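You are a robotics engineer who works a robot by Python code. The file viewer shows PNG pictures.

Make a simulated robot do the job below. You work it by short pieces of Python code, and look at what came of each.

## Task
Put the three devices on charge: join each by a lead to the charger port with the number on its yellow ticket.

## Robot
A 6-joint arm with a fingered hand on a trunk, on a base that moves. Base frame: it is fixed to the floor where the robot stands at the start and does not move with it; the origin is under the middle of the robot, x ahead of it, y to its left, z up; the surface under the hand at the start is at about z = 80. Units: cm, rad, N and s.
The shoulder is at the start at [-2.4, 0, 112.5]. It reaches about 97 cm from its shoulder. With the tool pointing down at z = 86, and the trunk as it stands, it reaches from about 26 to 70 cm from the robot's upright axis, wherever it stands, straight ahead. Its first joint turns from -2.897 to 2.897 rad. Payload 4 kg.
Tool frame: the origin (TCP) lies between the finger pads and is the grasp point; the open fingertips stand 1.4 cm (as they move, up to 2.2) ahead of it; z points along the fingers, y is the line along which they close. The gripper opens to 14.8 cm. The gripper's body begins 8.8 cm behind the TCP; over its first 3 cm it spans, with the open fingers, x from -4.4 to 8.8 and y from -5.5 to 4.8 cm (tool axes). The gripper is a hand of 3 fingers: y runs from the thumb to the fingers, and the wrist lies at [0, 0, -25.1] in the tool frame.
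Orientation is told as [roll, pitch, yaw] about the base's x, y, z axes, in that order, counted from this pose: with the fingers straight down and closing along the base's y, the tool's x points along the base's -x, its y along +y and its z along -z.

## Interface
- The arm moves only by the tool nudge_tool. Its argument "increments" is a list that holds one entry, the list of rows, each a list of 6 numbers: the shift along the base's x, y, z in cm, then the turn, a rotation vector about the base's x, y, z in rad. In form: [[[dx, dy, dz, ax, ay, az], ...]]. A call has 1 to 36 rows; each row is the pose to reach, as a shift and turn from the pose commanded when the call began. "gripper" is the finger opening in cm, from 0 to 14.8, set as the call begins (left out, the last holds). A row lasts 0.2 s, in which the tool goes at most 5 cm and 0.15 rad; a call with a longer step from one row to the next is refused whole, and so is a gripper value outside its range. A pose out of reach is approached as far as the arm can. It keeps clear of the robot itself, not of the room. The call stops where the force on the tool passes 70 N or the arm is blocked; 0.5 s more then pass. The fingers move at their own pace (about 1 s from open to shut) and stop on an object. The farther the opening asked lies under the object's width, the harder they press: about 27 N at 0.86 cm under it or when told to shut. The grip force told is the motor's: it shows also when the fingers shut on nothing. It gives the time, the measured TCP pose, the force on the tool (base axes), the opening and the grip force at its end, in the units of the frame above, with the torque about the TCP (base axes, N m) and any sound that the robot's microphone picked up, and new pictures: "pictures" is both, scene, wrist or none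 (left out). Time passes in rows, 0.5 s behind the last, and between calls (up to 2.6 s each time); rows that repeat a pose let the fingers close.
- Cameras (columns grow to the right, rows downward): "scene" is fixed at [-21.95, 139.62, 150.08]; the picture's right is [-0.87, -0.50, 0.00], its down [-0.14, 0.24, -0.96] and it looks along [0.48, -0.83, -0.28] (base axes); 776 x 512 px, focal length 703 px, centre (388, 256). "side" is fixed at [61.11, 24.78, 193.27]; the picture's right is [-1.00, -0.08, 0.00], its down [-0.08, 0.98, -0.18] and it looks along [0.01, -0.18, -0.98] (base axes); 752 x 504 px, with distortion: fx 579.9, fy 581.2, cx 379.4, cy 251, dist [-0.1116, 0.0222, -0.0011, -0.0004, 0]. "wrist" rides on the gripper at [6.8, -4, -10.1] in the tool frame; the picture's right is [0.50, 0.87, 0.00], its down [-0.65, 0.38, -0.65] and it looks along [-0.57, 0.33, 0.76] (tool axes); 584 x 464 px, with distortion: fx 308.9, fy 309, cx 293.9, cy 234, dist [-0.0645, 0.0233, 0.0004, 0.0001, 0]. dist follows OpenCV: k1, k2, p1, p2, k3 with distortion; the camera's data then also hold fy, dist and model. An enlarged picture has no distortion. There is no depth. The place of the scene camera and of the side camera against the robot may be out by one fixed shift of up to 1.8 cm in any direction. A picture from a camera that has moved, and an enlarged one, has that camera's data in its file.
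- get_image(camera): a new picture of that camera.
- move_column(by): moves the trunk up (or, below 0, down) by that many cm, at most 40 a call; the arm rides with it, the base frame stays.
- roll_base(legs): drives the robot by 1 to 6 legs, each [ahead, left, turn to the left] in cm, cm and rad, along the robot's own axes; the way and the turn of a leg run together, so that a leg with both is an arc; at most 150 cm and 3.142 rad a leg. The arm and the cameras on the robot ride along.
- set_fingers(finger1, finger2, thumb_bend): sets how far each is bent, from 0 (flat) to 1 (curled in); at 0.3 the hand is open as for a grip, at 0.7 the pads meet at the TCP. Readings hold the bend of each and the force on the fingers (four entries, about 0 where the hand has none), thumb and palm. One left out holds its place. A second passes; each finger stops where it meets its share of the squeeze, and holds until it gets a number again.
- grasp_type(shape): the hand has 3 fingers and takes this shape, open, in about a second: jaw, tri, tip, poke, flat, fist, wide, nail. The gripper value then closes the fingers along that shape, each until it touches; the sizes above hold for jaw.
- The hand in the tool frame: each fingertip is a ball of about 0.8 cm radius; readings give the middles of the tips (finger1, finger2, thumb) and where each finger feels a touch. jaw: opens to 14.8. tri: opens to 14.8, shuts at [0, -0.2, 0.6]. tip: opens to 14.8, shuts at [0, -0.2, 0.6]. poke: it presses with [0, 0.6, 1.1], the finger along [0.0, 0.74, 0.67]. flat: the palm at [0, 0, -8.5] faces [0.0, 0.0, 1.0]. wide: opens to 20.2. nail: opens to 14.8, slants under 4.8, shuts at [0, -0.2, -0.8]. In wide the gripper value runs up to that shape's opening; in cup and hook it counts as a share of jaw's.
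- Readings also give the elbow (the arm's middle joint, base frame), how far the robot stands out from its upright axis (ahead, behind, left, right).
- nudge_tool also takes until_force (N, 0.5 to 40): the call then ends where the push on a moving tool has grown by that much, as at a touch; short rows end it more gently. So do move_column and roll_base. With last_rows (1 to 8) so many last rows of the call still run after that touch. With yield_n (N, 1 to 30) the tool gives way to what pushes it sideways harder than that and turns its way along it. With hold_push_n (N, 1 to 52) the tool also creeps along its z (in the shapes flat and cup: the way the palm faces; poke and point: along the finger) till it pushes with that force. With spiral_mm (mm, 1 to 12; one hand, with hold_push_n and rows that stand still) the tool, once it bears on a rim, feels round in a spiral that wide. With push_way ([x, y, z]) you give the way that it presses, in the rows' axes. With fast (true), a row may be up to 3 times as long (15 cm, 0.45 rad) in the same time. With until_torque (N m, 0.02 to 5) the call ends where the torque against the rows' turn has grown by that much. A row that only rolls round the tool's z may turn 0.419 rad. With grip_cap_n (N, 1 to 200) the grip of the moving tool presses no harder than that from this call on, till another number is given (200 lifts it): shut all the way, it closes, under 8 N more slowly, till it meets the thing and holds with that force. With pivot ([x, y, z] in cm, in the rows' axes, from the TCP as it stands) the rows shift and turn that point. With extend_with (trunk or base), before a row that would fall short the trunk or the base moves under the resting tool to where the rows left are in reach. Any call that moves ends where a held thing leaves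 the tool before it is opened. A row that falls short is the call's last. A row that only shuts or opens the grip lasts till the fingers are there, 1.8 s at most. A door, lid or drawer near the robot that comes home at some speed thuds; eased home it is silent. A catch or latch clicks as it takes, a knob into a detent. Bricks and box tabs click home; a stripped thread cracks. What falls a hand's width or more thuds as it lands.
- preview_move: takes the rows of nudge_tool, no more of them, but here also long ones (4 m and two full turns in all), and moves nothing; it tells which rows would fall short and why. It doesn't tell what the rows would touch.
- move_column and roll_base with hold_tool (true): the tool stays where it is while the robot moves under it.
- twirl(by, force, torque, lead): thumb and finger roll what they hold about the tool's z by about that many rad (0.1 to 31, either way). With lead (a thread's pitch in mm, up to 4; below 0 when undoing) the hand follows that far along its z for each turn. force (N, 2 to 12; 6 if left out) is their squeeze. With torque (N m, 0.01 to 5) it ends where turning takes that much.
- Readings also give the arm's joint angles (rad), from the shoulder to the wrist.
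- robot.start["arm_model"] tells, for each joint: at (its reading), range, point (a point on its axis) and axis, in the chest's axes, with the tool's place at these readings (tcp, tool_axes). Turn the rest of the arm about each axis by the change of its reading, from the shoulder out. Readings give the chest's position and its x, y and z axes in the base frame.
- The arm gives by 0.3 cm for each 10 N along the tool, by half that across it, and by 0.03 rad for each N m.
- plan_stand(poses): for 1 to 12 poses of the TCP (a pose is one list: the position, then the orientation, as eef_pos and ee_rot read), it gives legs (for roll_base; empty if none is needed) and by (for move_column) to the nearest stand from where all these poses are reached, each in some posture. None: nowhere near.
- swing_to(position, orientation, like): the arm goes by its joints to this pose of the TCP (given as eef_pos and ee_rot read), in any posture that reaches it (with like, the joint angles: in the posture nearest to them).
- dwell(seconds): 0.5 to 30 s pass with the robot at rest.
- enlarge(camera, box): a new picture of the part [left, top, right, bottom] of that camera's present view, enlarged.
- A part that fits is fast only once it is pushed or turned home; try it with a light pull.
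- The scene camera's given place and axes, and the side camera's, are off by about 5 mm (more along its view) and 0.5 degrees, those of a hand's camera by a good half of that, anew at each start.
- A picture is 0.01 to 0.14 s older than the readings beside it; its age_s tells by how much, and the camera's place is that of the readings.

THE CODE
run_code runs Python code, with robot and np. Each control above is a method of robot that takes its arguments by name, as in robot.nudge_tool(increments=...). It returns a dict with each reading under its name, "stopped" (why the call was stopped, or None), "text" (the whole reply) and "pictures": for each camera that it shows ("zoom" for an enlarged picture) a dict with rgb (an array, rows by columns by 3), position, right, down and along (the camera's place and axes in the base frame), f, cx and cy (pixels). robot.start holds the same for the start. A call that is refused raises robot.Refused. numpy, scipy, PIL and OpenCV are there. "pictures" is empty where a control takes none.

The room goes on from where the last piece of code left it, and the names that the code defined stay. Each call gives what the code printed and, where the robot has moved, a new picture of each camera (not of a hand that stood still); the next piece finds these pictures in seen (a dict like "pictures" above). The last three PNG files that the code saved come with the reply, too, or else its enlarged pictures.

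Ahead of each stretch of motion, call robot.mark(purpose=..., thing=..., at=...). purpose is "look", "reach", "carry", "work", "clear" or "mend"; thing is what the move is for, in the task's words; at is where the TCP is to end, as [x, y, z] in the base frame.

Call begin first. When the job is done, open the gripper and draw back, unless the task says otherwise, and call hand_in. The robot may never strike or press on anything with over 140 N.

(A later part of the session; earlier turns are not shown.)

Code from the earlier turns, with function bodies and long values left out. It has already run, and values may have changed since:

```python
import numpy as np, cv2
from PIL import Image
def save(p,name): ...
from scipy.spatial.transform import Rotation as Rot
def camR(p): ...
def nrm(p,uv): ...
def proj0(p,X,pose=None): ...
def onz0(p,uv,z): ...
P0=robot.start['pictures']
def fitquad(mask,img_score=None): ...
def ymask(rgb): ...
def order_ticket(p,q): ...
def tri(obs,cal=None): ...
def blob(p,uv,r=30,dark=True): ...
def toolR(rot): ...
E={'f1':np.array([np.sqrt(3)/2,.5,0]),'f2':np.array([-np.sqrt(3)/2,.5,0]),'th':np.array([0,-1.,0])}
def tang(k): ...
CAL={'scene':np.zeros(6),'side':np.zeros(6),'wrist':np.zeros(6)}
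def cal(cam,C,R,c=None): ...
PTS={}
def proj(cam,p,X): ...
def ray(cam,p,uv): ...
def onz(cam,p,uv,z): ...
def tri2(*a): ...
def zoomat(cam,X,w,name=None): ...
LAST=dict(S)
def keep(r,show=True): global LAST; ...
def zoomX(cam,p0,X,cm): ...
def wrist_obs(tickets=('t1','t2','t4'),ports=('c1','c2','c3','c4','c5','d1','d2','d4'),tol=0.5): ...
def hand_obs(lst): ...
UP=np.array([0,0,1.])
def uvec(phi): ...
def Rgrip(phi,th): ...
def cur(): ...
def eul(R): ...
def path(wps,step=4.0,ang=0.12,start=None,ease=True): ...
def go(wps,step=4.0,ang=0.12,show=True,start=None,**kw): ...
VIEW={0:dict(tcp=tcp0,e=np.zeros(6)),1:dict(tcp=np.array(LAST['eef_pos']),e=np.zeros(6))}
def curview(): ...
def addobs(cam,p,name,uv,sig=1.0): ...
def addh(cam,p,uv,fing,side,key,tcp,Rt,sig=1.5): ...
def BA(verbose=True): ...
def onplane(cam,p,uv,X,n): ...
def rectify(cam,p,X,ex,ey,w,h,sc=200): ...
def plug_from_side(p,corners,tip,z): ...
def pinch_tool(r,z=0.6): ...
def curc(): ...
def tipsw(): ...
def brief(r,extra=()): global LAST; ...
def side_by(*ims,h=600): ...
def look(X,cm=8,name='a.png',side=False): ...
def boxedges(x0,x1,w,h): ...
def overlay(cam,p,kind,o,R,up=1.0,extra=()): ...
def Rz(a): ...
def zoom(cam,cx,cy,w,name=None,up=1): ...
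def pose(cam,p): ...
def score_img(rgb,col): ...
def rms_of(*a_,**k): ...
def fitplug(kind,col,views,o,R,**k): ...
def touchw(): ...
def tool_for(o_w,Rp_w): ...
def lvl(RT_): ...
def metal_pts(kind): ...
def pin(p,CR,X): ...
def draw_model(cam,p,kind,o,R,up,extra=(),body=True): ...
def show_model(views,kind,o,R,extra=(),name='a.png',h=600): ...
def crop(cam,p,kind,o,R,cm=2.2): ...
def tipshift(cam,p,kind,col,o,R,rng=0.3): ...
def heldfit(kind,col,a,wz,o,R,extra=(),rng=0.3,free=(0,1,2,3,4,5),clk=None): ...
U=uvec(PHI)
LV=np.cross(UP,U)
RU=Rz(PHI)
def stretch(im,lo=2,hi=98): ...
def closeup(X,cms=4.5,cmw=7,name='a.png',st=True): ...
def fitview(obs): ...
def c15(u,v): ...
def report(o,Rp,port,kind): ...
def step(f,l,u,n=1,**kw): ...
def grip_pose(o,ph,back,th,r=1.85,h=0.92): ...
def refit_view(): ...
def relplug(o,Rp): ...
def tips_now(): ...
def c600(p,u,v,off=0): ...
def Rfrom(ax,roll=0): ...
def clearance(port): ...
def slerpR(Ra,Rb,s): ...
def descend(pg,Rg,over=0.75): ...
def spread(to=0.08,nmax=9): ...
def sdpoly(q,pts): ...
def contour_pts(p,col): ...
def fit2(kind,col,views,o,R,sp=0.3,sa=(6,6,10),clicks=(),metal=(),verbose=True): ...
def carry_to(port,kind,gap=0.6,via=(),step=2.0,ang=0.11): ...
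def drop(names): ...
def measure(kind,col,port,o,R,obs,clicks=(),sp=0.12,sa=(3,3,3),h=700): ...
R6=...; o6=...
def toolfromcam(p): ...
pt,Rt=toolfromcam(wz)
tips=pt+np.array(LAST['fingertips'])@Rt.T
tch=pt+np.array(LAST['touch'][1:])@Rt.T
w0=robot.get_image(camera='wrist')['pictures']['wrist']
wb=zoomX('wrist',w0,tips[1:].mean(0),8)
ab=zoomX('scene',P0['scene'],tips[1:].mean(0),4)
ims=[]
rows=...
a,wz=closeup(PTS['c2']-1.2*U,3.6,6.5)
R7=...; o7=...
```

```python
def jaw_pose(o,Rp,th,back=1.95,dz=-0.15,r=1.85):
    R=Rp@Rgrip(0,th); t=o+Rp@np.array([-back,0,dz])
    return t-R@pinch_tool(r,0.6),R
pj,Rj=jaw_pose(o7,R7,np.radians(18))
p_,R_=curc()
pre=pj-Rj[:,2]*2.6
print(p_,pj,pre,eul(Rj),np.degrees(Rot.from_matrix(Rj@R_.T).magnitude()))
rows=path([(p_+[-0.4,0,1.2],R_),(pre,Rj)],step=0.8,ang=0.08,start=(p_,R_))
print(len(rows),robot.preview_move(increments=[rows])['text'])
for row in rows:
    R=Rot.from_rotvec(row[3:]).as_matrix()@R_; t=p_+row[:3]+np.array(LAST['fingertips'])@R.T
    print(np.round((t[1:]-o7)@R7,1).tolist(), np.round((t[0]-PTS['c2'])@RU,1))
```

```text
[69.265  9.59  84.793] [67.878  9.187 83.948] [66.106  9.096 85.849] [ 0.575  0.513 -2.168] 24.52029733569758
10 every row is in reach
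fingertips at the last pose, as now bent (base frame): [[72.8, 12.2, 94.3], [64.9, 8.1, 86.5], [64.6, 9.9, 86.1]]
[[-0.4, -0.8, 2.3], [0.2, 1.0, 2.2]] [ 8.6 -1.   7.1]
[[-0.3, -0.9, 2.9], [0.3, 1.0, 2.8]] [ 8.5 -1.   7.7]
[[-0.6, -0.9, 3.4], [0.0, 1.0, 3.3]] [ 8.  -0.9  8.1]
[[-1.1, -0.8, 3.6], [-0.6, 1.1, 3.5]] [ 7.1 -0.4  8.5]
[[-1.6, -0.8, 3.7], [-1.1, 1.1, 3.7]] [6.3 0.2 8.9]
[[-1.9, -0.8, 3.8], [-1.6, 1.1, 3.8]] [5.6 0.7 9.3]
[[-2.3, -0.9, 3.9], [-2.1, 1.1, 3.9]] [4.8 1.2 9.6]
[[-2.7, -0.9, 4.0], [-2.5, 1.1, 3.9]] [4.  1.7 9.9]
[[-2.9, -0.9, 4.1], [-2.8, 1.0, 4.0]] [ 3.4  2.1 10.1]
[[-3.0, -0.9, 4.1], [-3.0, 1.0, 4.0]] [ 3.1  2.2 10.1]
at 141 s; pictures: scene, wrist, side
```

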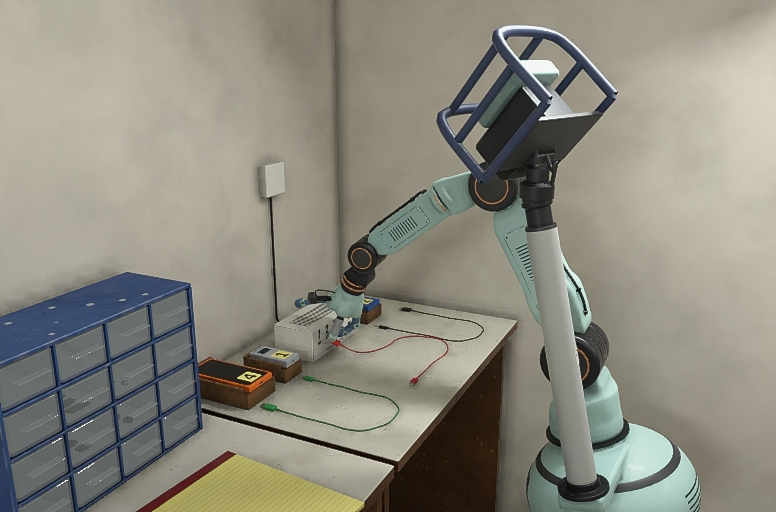

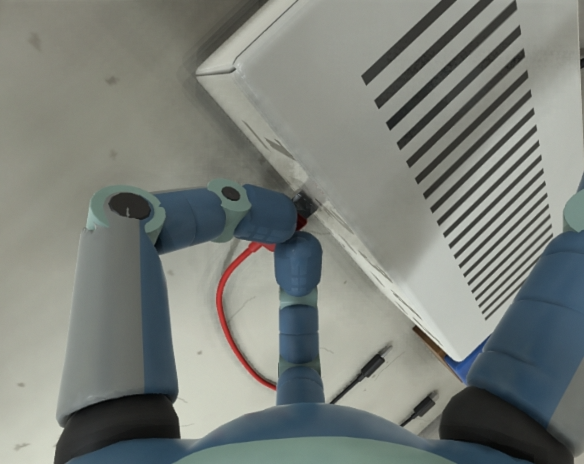

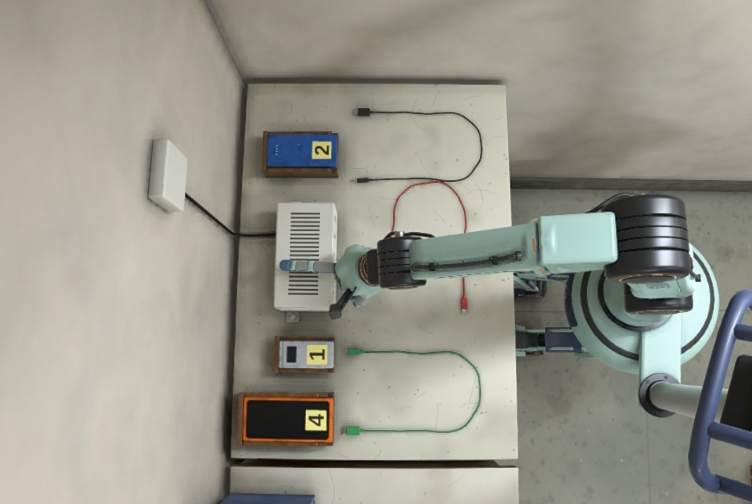

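```python
robot.mark(purpose='mend',thing='red lead: take the hanging big plug anew at port 2',at=list(pj))
r=brief(robot.nudge_tool(increments=[rows],grip_cap_n=200),('joint angles',))
r=brief(robot.set_fingers(finger2=0.58,thumb_bend=0.58))
a,wz=closeup(PTS['c2']-1.7*U-0.6*UP,3.6,7)
```

```text
{'t': 143.0, 'eef_pos': [66.12, 8.98, 85.96], 'ee_rot': [0.568, 0.513, -2.171], 'contact_force': [0.0, -0.1, -0.7], 'wrist_torque': [0.02, -0.01, 0.0], 'gripper_force': 0.1, 'bend': [0.02, 0.75, 0.98], 'finger forces': [0.1, 0.0, 0.1, 0.0, 0.1, 0.0], 'fingertips': [[9.68, 5.58, -1.43], [-1.0, 0.48, -1.19], [0.0, -1.2, -1.05]], 'joint angles': [-0.035, 0.009, 0.0, 2.185, -0.293, -0.028, 1.08]}
{'t': 144.2, 'eef_pos': [66.13, 8.99, 85.97], 'ee_rot': [0.568, 0.513, -2.171], 'contact_force': [0.6, -0.3, -0.5], 'mean force': [-0.05, -0.11, -0.11], 'wrist_torque': [0.03, 0.01, -0.01], 'gripper_force': 0.0, 'bend': [0.02, 0.58, 0.57], 'finger forces': [0.0, 0.1, 0.0, 0.0, 0.1, 0.0], 'fingertips': [[9.68, 5.58, -1.43], [-2.7, 1.62, 0.5], [0.02, -3.2, 0.62]]}
at 144 s; pictures: scene, wrist, side, s.png, w.png
```

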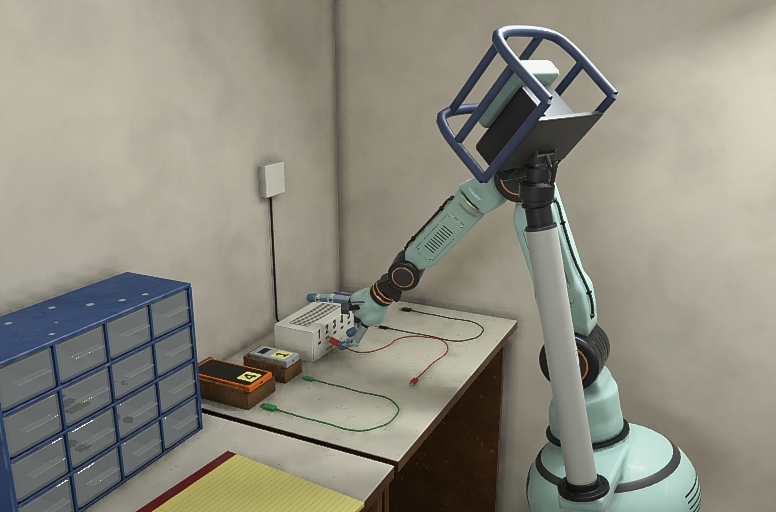

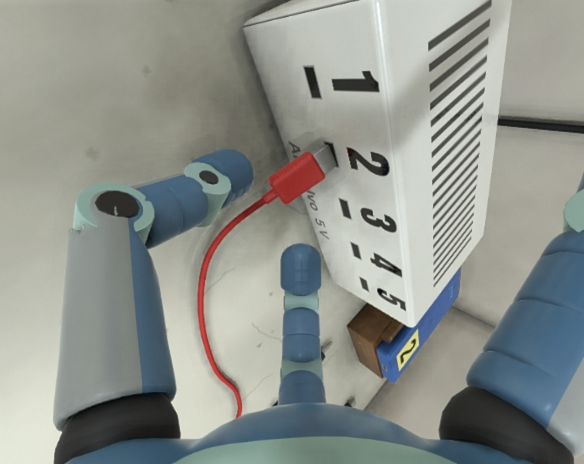

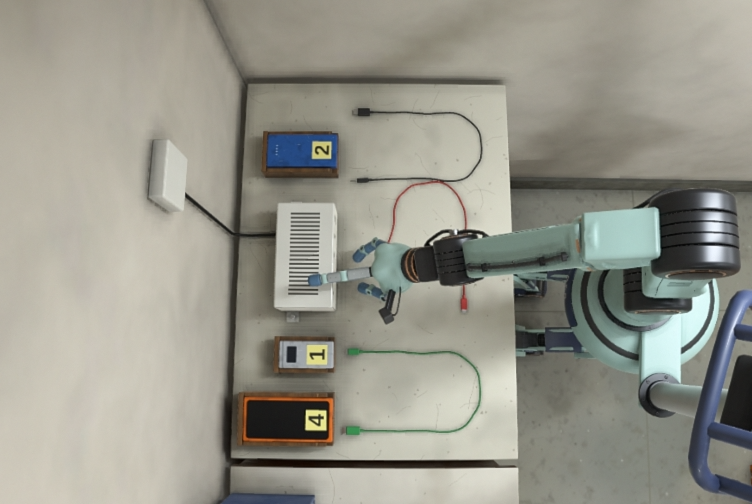

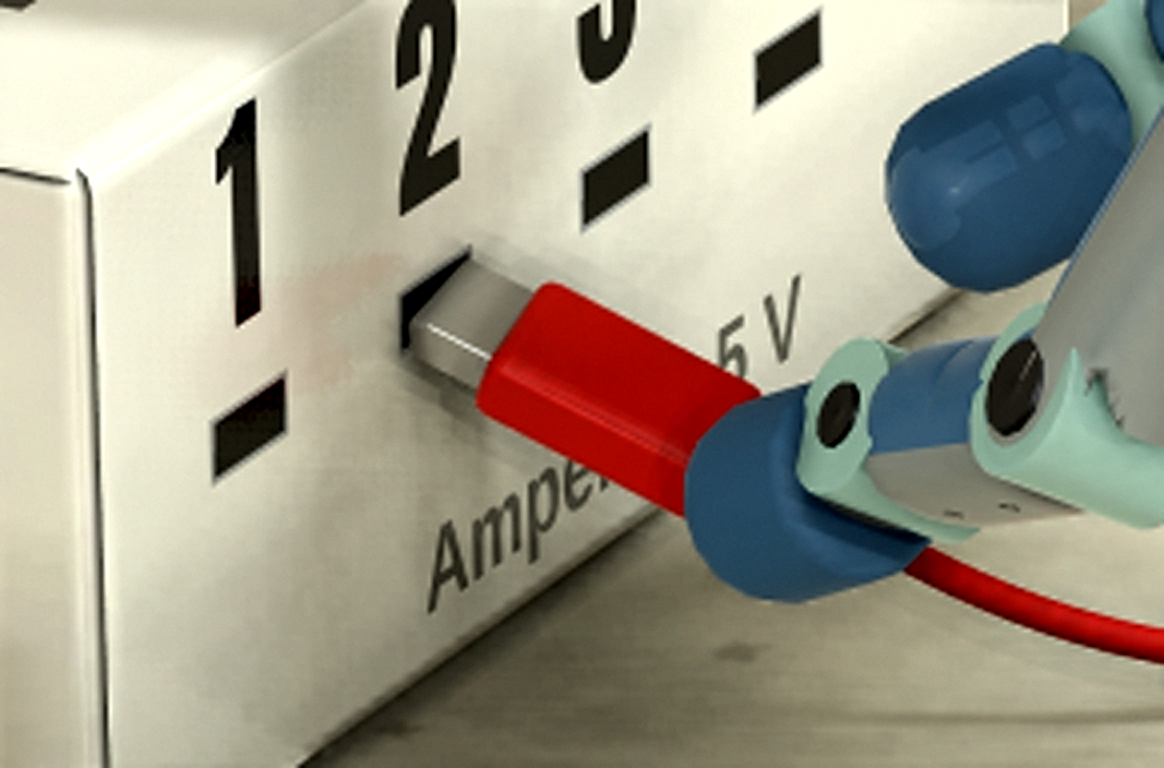

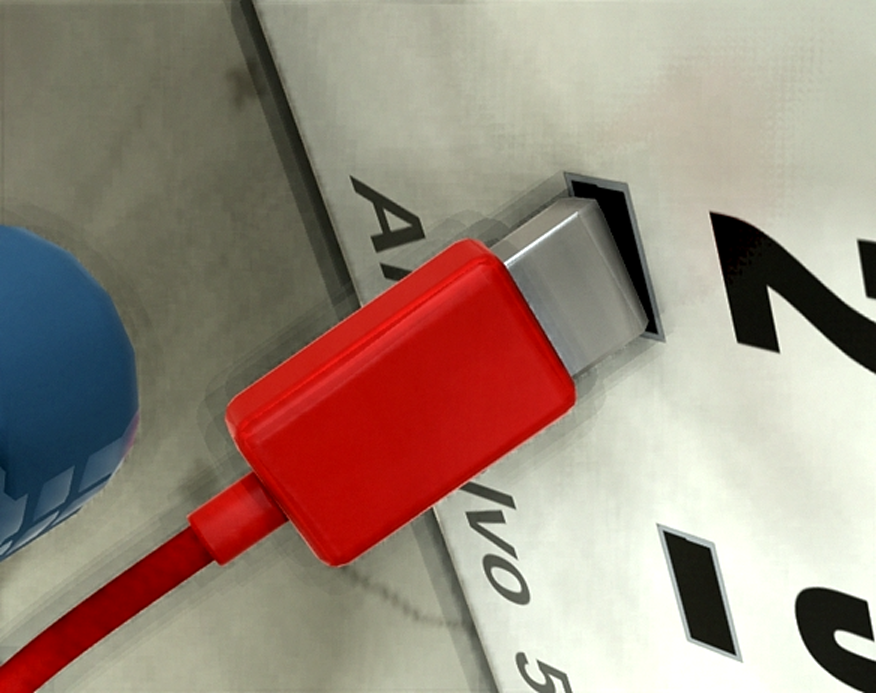

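```python
o8,R8=measure('A','red','c2',o7,R7,[(wz,PTS['c3'],c15(699,592)),(wz,PTS['c2'],c15(614.5,256.5))],clicks=[('wrist',wz,(-3.3,0,0),c15(205,540))],sa=(6,6,6),sp=0.2)
def tool_cam(p=None):
    p=wz if p is None else p
    return toolfromcam(p)
pj,Rj=jaw_pose(o8,R8,np.radians(18))
p_,R_=tool_cam(); print(p_,curc()[0],pj,np.degrees(Rot.from_matrix(Rj@R_.T).as_rotvec()))
```

```text
view e [ 0.103 -0.007  0.055 -0.    -0.     0.   ] res [ 0.003 -0.005 -0.001  0.004]
plug o [69.27   9.455 83.795] rpy [-12.3 -23.8  16.9] sd [0.01 0.01 0.01] [2.3 0.8 0.5] n,rms [(146, 0.005), (198, 0.007)] clk [ 0. -0.]
tip rel. port (ahead,left,up) [ 0.095 -0.007 -0.014] angles rel [-12.3 -23.8  12.6]
[66.086  9.177 86.014] [66.233  8.983 86.025] [67.861  9.183 83.921] [-1.878 -0.782 -1.364]
at 144 s; pictures: a.png
```

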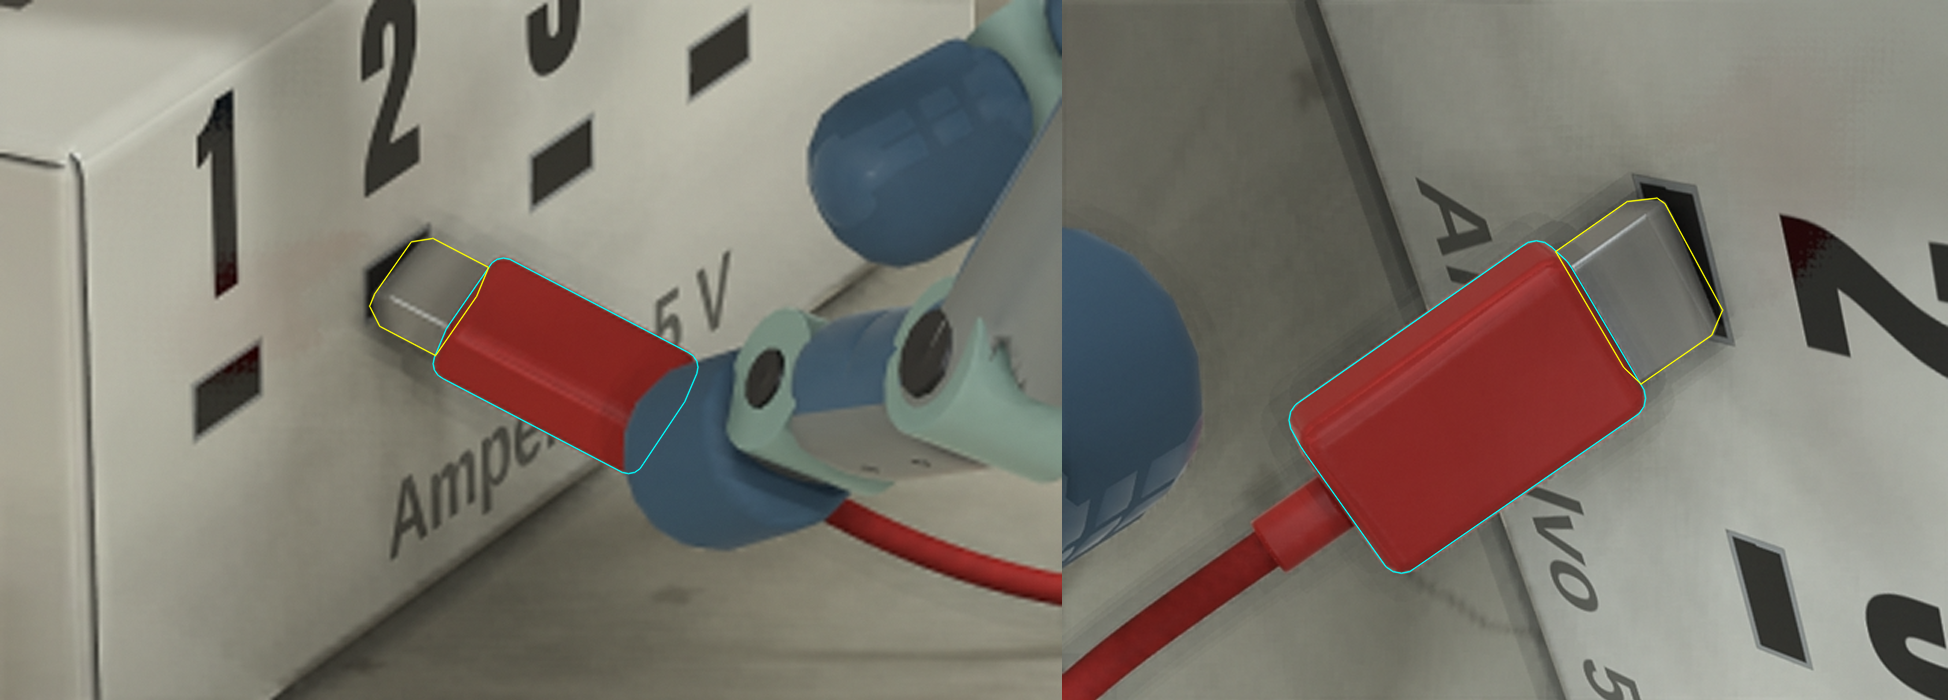

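```python
def drawtips(views,pt,Rt,o=None,Rp=None,kind='A',rad=0.8,tips=None):
    tips=pt+np.array(LAST['fingertips'] if tips is None else tips)@Rt.T; ims=[]
    for cam,p in views:
        im=draw_model(cam,p,kind,o,Rp,1.5,()) if o is not None else cv2.resize(p['rgb'],None,fx=1.5,fy=1.5)
        for X in tips:
            q,d=pin(p,pose(cam,p),X[None]); c=(q[0]+0.5)*1.5-0.5
            if abs(c).max()<5000:
                cv2.circle(im,tuple(int(v) for v in c),int(rad*p['f']/d*1.5),(255,0,255),1); cv2.circle(im,tuple(int(v) for v in c),3,(255,0,255),-1)
        ims.append(im)
    return ims
pt,Rt=tool_cam(); tips=pt+np.array(LAST['fingertips'])@Rt.T
w0=robot.get_image(camera='wrist')['pictures']['wrist']; wb=zoomX('wrist',w0,tips[1:].mean(0),11); ab=zoomX('scene',P0['scene'],tips[1:].mean(0),4); sb=zoomX('side',P0['side'],tips[1:].mean(0),4)
ims=drawtips([('scene',ab),('wrist',wb),('side',sb)],pt,Rt,o8,R8)
for im,n in zip(ims,('s','w','t')): Image.fromarray(im).save(n+'.png')
```

```text
at 144 s; pictures: s.png, w.png, t.png
```

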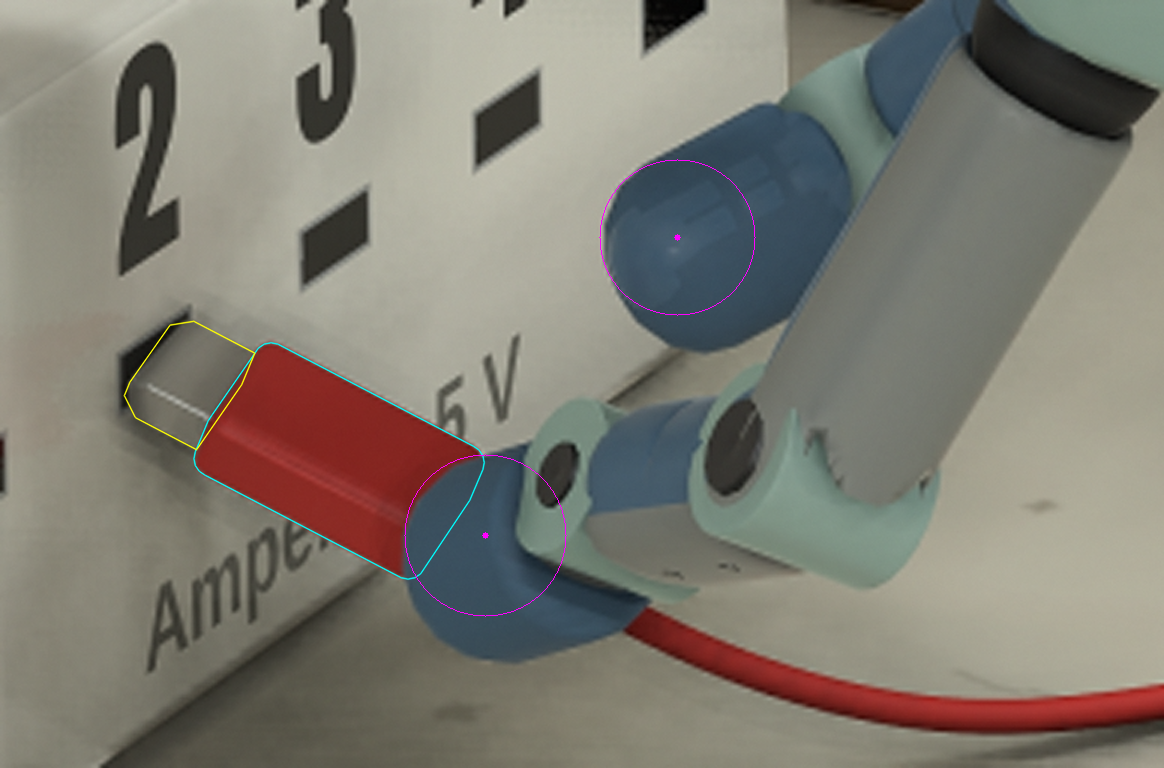

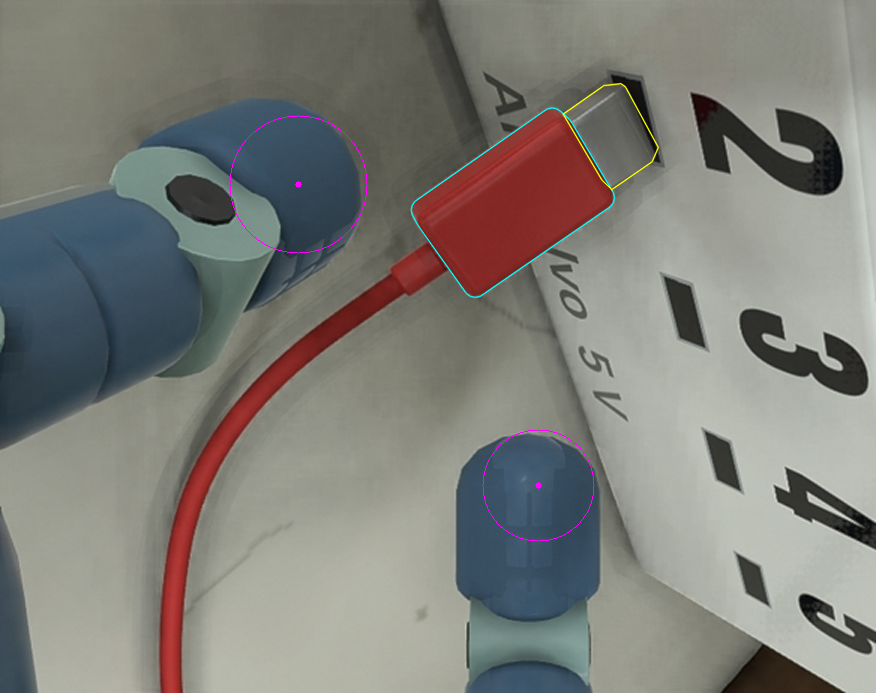

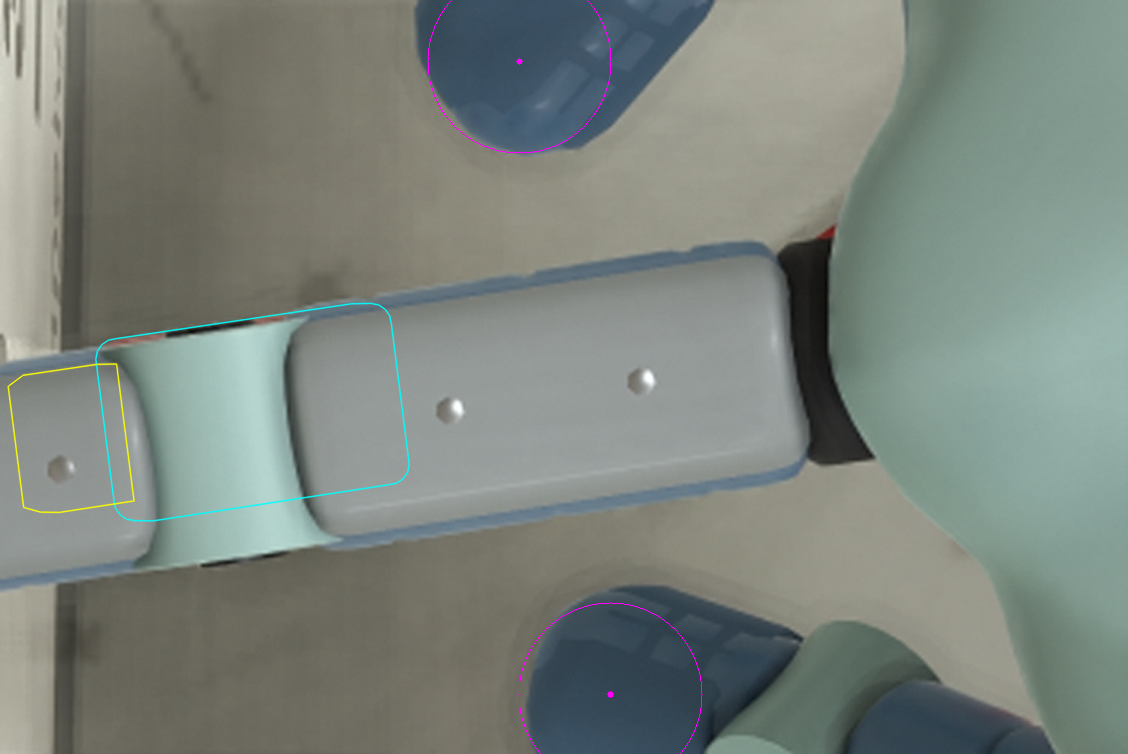

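```python
pj,Rj=jaw_pose(o8,R8,np.radians(18),back=1.85,dz=-0.05)
p_,R_=tool_cam()
rows=path([(pj,Rj)],step=0.8,ang=0.08,start=(p_,R_))
r=brief(robot.nudge_tool(increments=[rows],grip_cap_n=8),('joint angles',))
a,wz=closeup(PTS['c2']-1.7*U-0.6*UP,3.6,9)
```

```text
{'t': 145.6, 'eef_pos': [67.83, 9.31, 83.78], 'ee_rot': [0.612, 0.495, -2.175], 'contact_force': [-0.2, -0.2, -0.6], 'wrist_torque': [-0.02, 0.04, 0.01], 'gripper_force': 0.0, 'bend': [0.02, 0.57, 0.57], 'finger forces': [0.0, 0.0, 0.0, 0.0, 0.0, 0.0], 'fingertips': [[9.68, 5.58, -1.43], [-2.6, 1.53, 0.59], [0.02, -3.2, 0.62]], 'joint angles': [-0.066, 0.086, 0.0, 2.159, 0.55, -0.115, 0.248]}
at 146 s; pictures: scene, wrist, side, s.png, w.png
```

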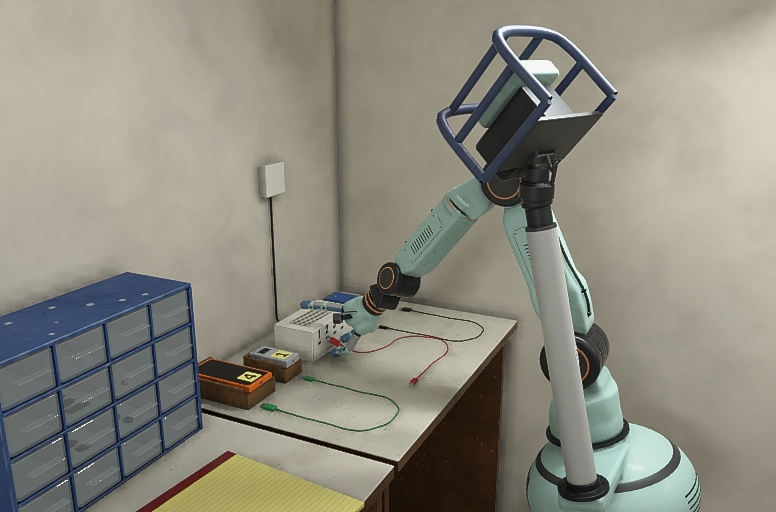

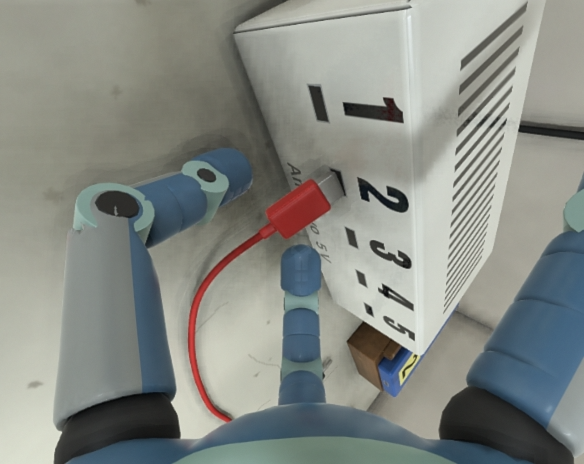

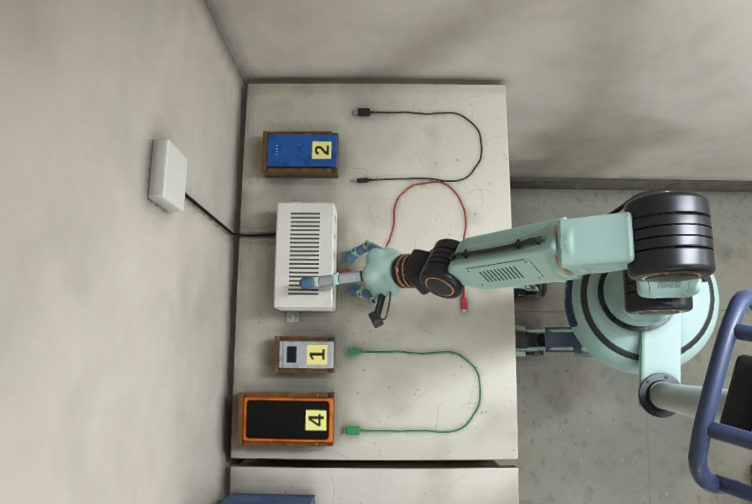

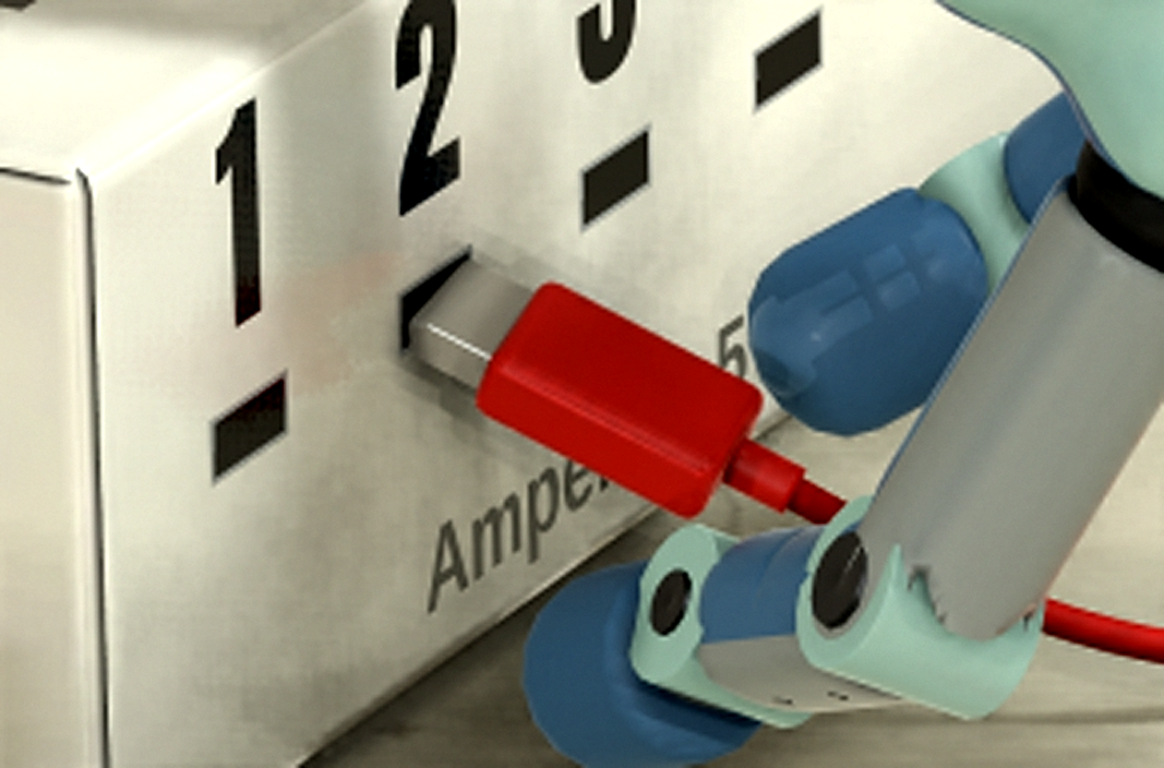

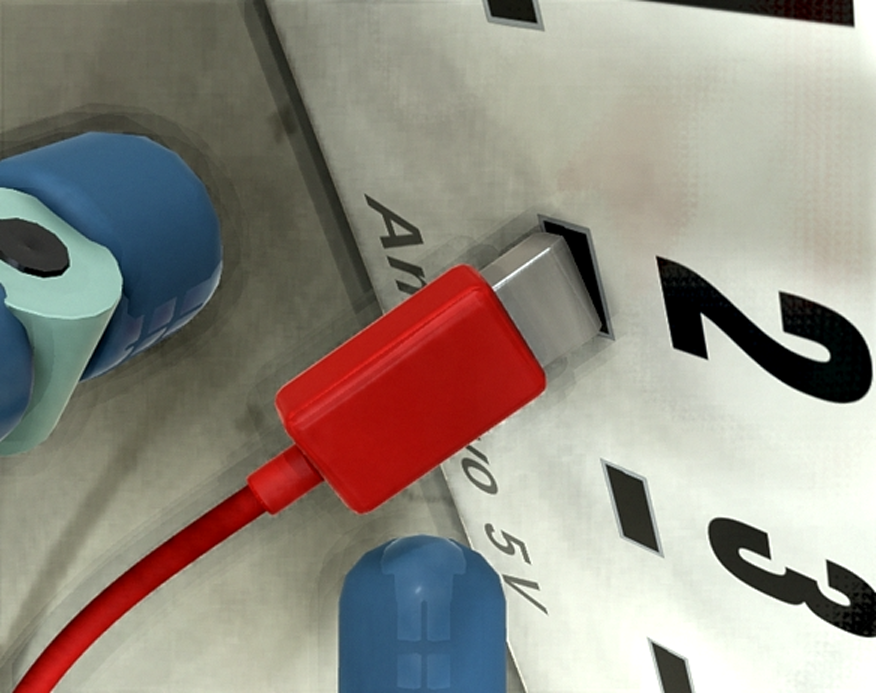

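```python
fitview([(wz,PTS['c3'],c15(632,508)),(wz,PTS['c2'],c15(576.5,277))])
for nm,us,uw in (('f2',(846,338),(422.5,620)),('th',(626,665),(122,232))):
    P,e=tri2(('scene',a,c15(*us)),('wrist',wz,c15(*uw))); print(nm,(P-o8)@R8,e)
pt,Rt=tool_cam(); print((pt+np.array(LAST['fingertips'])@Rt.T-o8)@R8)
print('closed', (pt+np.array([E['f2']*1.85+[0,0,.6],E['th']*1.85+[0,0,.6]])@Rt.T-o8)@R8)
```

```text
view e [ 0.117  0.02  -0.008  0.     0.     0.   ] res [-0.    -0.008  0.002  0.006]
f2 [-2.828 -3.146 -0.515] [array([ 3.1, -1.3]), array([ 0.3, -2.7])]
th [-2.755  3.119 -0.347] [array([-3.2, -0.3]), array([-1.7,  2.8])]
[[ 8.96   0.187  5.644]
 [-2.419 -2.477 -0.246]
 [-2.499  2.928 -0.337]]
closed [[-1.882 -1.454 -0.085]
 [-1.882  1.751 -0.103]]
at 146 s; pictures: none, as the robot has not moved
```

```python
d=R8@np.array([0.25,0,0.12])
r=brief(robot.nudge_tool(increments=[[list(d)+[0,0,0]]],grip_cap_n=10))
r=brief(robot.set_fingers(finger2=0.72,thumb_bend=0.72))
a,wz=closeup(PTS['c2']-1.7*U-0.6*UP,3.6,9)
```

```text
{'t': 146.1, 'eef_pos': [67.96, 9.22, 84.06], 'ee_rot': [0.612, 0.495, -2.173], 'contact_force': [0.3, 0.6, -0.7], 'wrist_torque': [0.01, -0.01, 0.01], 'gripper_force': 0.1, 'bend': [0.02, 0.57, 0.57], 'finger forces': [0.0, 0.0, 0.1, 0.0, 0.0, 0.0], 'fingertips': [[9.68, 5.58, -1.43], [-2.6, 1.53, 0.59], [0.02, -3.2, 0.62]]}
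{'t': 147.4, 'eef_pos': [67.94, 9.23, 84.06], 'ee_rot': [0.612, 0.495, -2.175], 'contact_force': [-0.2, 0.2, -0.3], 'mean force': [-0.19, 0.15, 0.12], 'wrist_torque': [0.02, -0.03, -0.03], 'gripper_force': 1.1, 'bend': [0.02, 0.63, 0.68], 'finger forces': [0.0, 0.8, 0.1, 0.0, 1.2, 0.1], 'fingertips': [[9.68, 5.58, -1.43], [-1.77, 1.0, 0.78], [-0.1, -1.54, 0.69]], 'touch': [None, [-1.47, 0.4, 0.64], [-0.29, -0.81, 0.78]]}
at 147 s; pictures: scene, wrist, side, s.png, w.png
```

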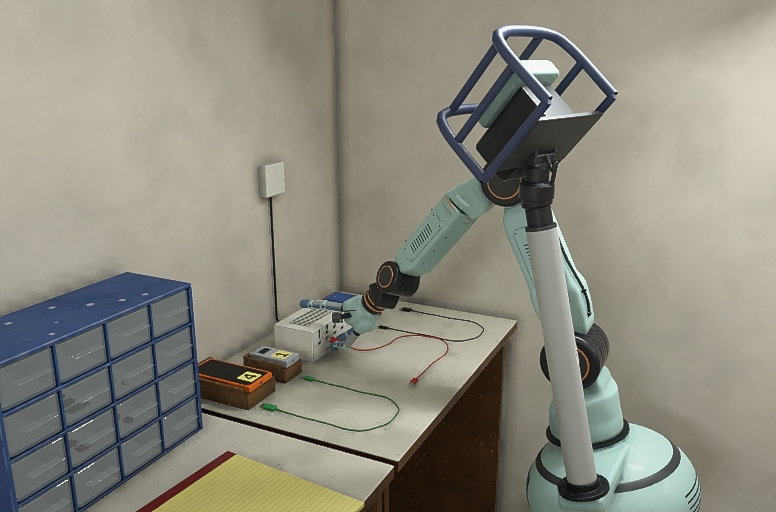

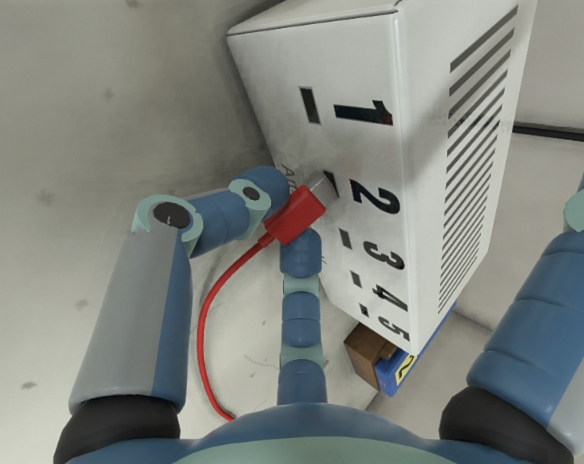

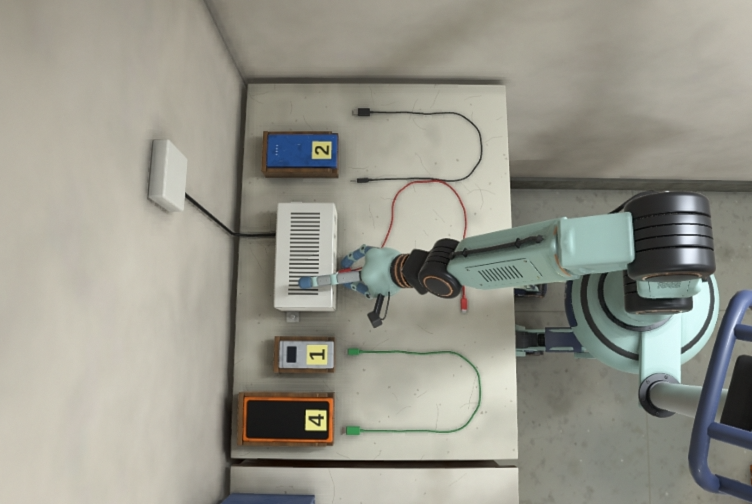

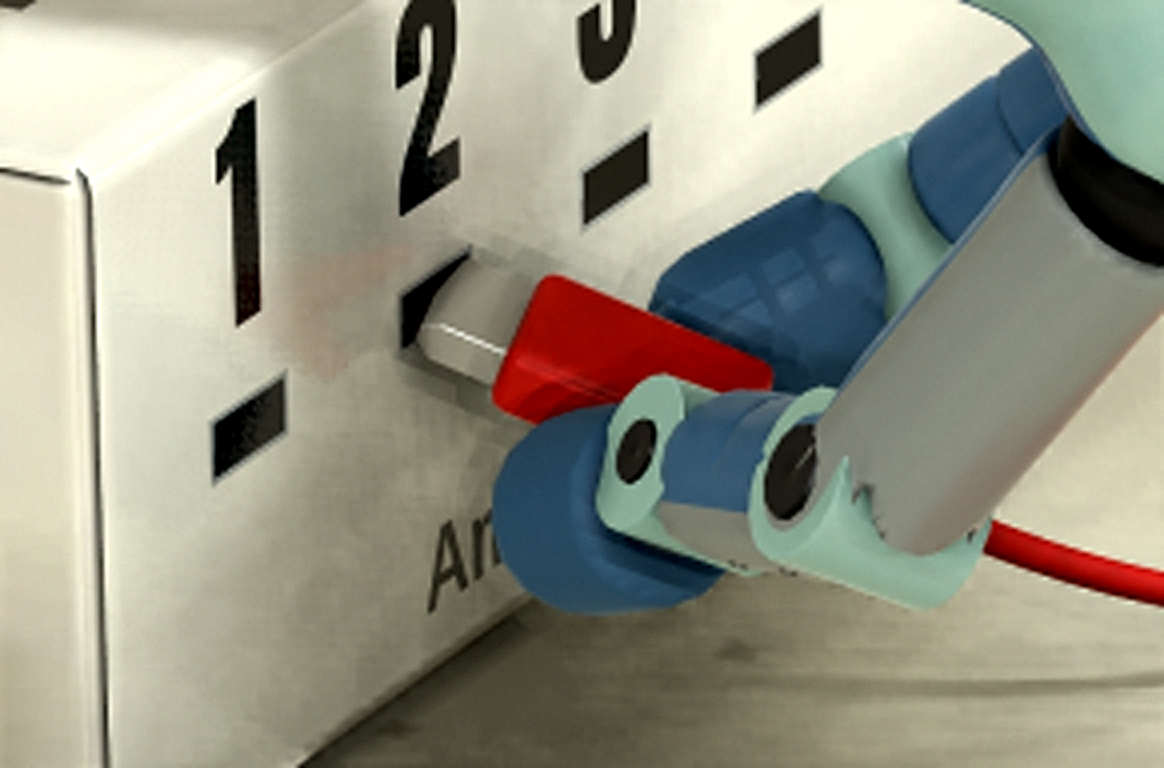

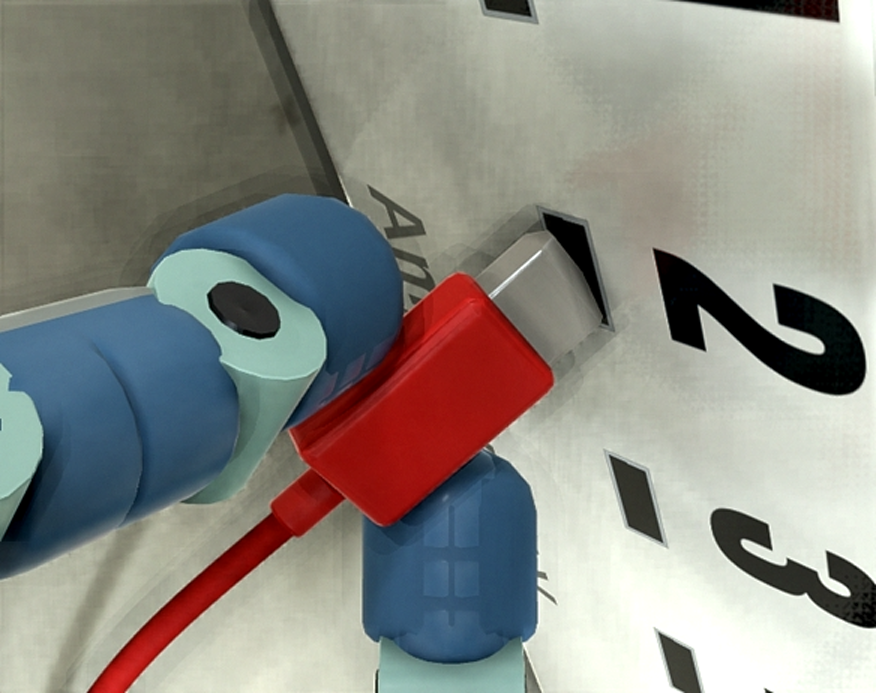

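```python
o9,R9=measure('A','red','c2',o8+[-0.05,0,0.05],R8,[(wz,PTS['c3'],c15(636,498)),(wz,PTS['c2'],c15(576,269))],clicks=[('wrist',wz,(-3.3,0,0),c15(287,520))],sa=(6,6,6),sp=0.2)
def inhand(o,Rp):
    pt,Rt=tool_cam(); print('tips',np.round((pt+np.array(LAST['fingertips'])@Rt.T-o)@Rp,2).tolist())
    tc=[t for t in (LAST.get('touch') or []) if t is not None]
    if tc: print('touch',np.round((pt+np.array(tc)@Rt.T-o)@Rp,2).tolist())
    print('hand rel',np.round(Rot.from_matrix(Rp.T@Rt@Rgrip(0,0).T).as_euler('xyz',degrees=True),1))
inhand(o9,R9)
```

```text
view e [ 0.05  -0.02   0.066  0.    -0.    -0.   ] res [-0.001  0.     0.003 -0.   ]
plug o [69.228  9.362 83.817] rpy [-13.2 -21.6  24.6] sd [0.01 0.02 0.03] [2.3 1.5 1. ] n,rms [(51, 0.005), (54, 0.007)] clk [-0. -0.]
tip rel. port (ahead,left,up) [ 0.027  0.014 -0.024] angles rel [-13.2 -21.6  20.3]
tips [[9.16, -0.8, 5.86], [-1.82, -1.39, -0.14], [-1.29, 1.6, -0.12]]
touch [[-1.82, -0.71, -0.05], [-1.17, 0.85, -0.11]]
hand rel [ -2.5 -19.   -6.6]
at 147 s; pictures: a.png
```

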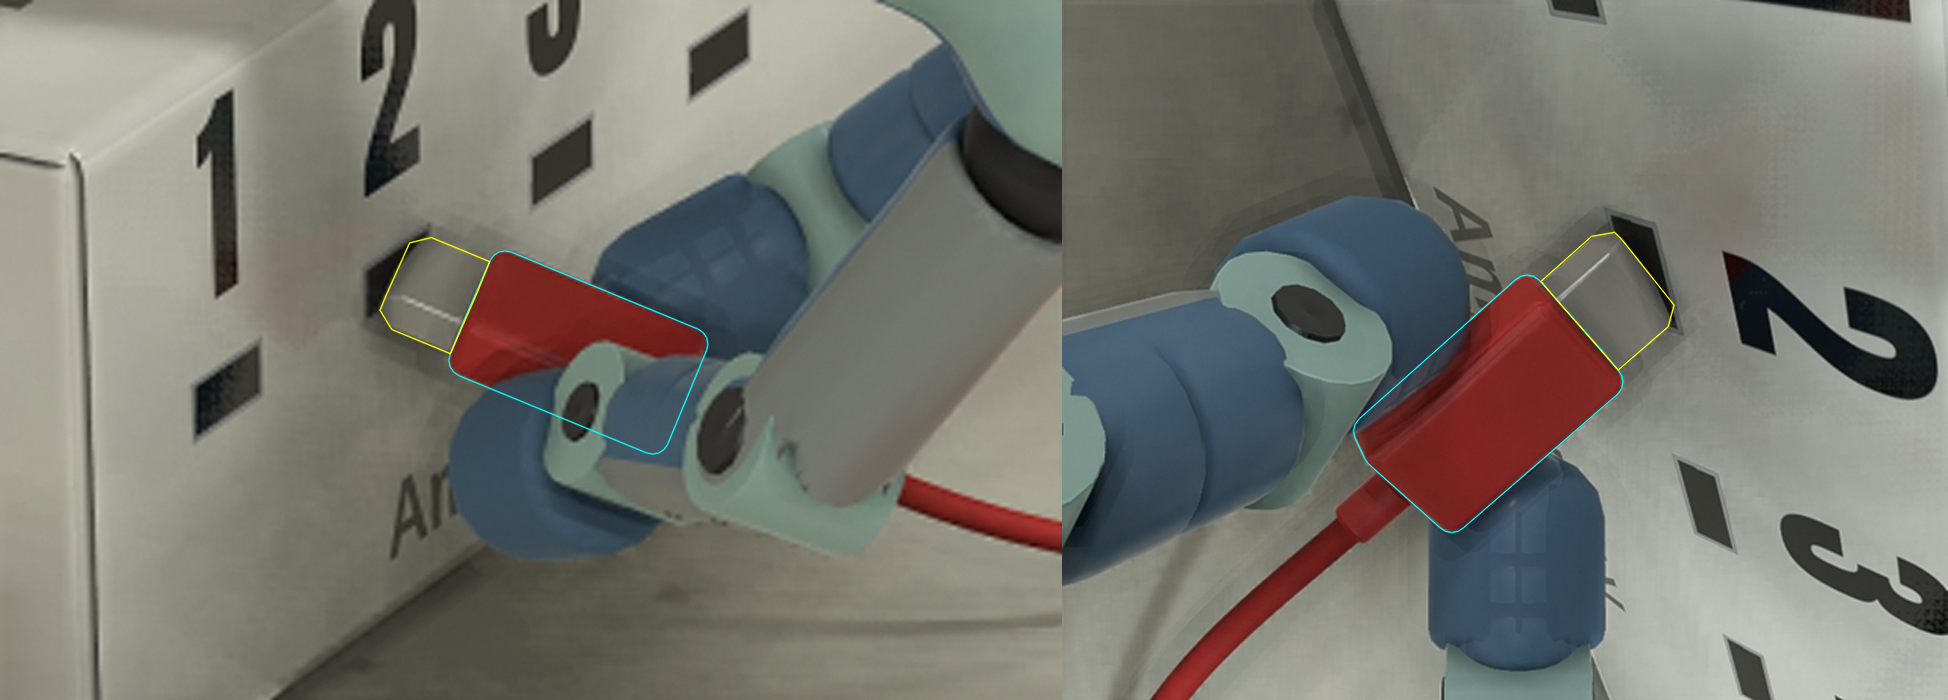

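```python
r=brief(robot.set_fingers(finger2=0.85))
a,wz=closeup(PTS['c2']-1.7*U-0.6*UP,3.6,9)
```

```text
{'t': 148.3, 'eef_pos': [68.03, 9.37, 84.02], 'ee_rot': [0.612, 0.493, -2.173], 'contact_force': [-3.6, 2.8, 0.1], 'mean force': [-2.02, 1.1, -0.28], 'wrist_torque': [0.02, 0.0, 0.05], 'gripper_force': 8.0, 'bend': [0.02, 0.63, 0.7], 'finger forces': [0.1, 6.0, 0.1, 0.0, 10.1, 0.0], 'fingertips': [[9.68, 5.58, -1.43], [-1.57, 1.37, 0.77], [-0.01, -1.02, 0.66]], 'touch': [None, [-1.42, 0.79, 0.67], [-0.17, -0.45, 0.64]]}
at 148 s; pictures: scene, wrist, side, s.png, w.png
```

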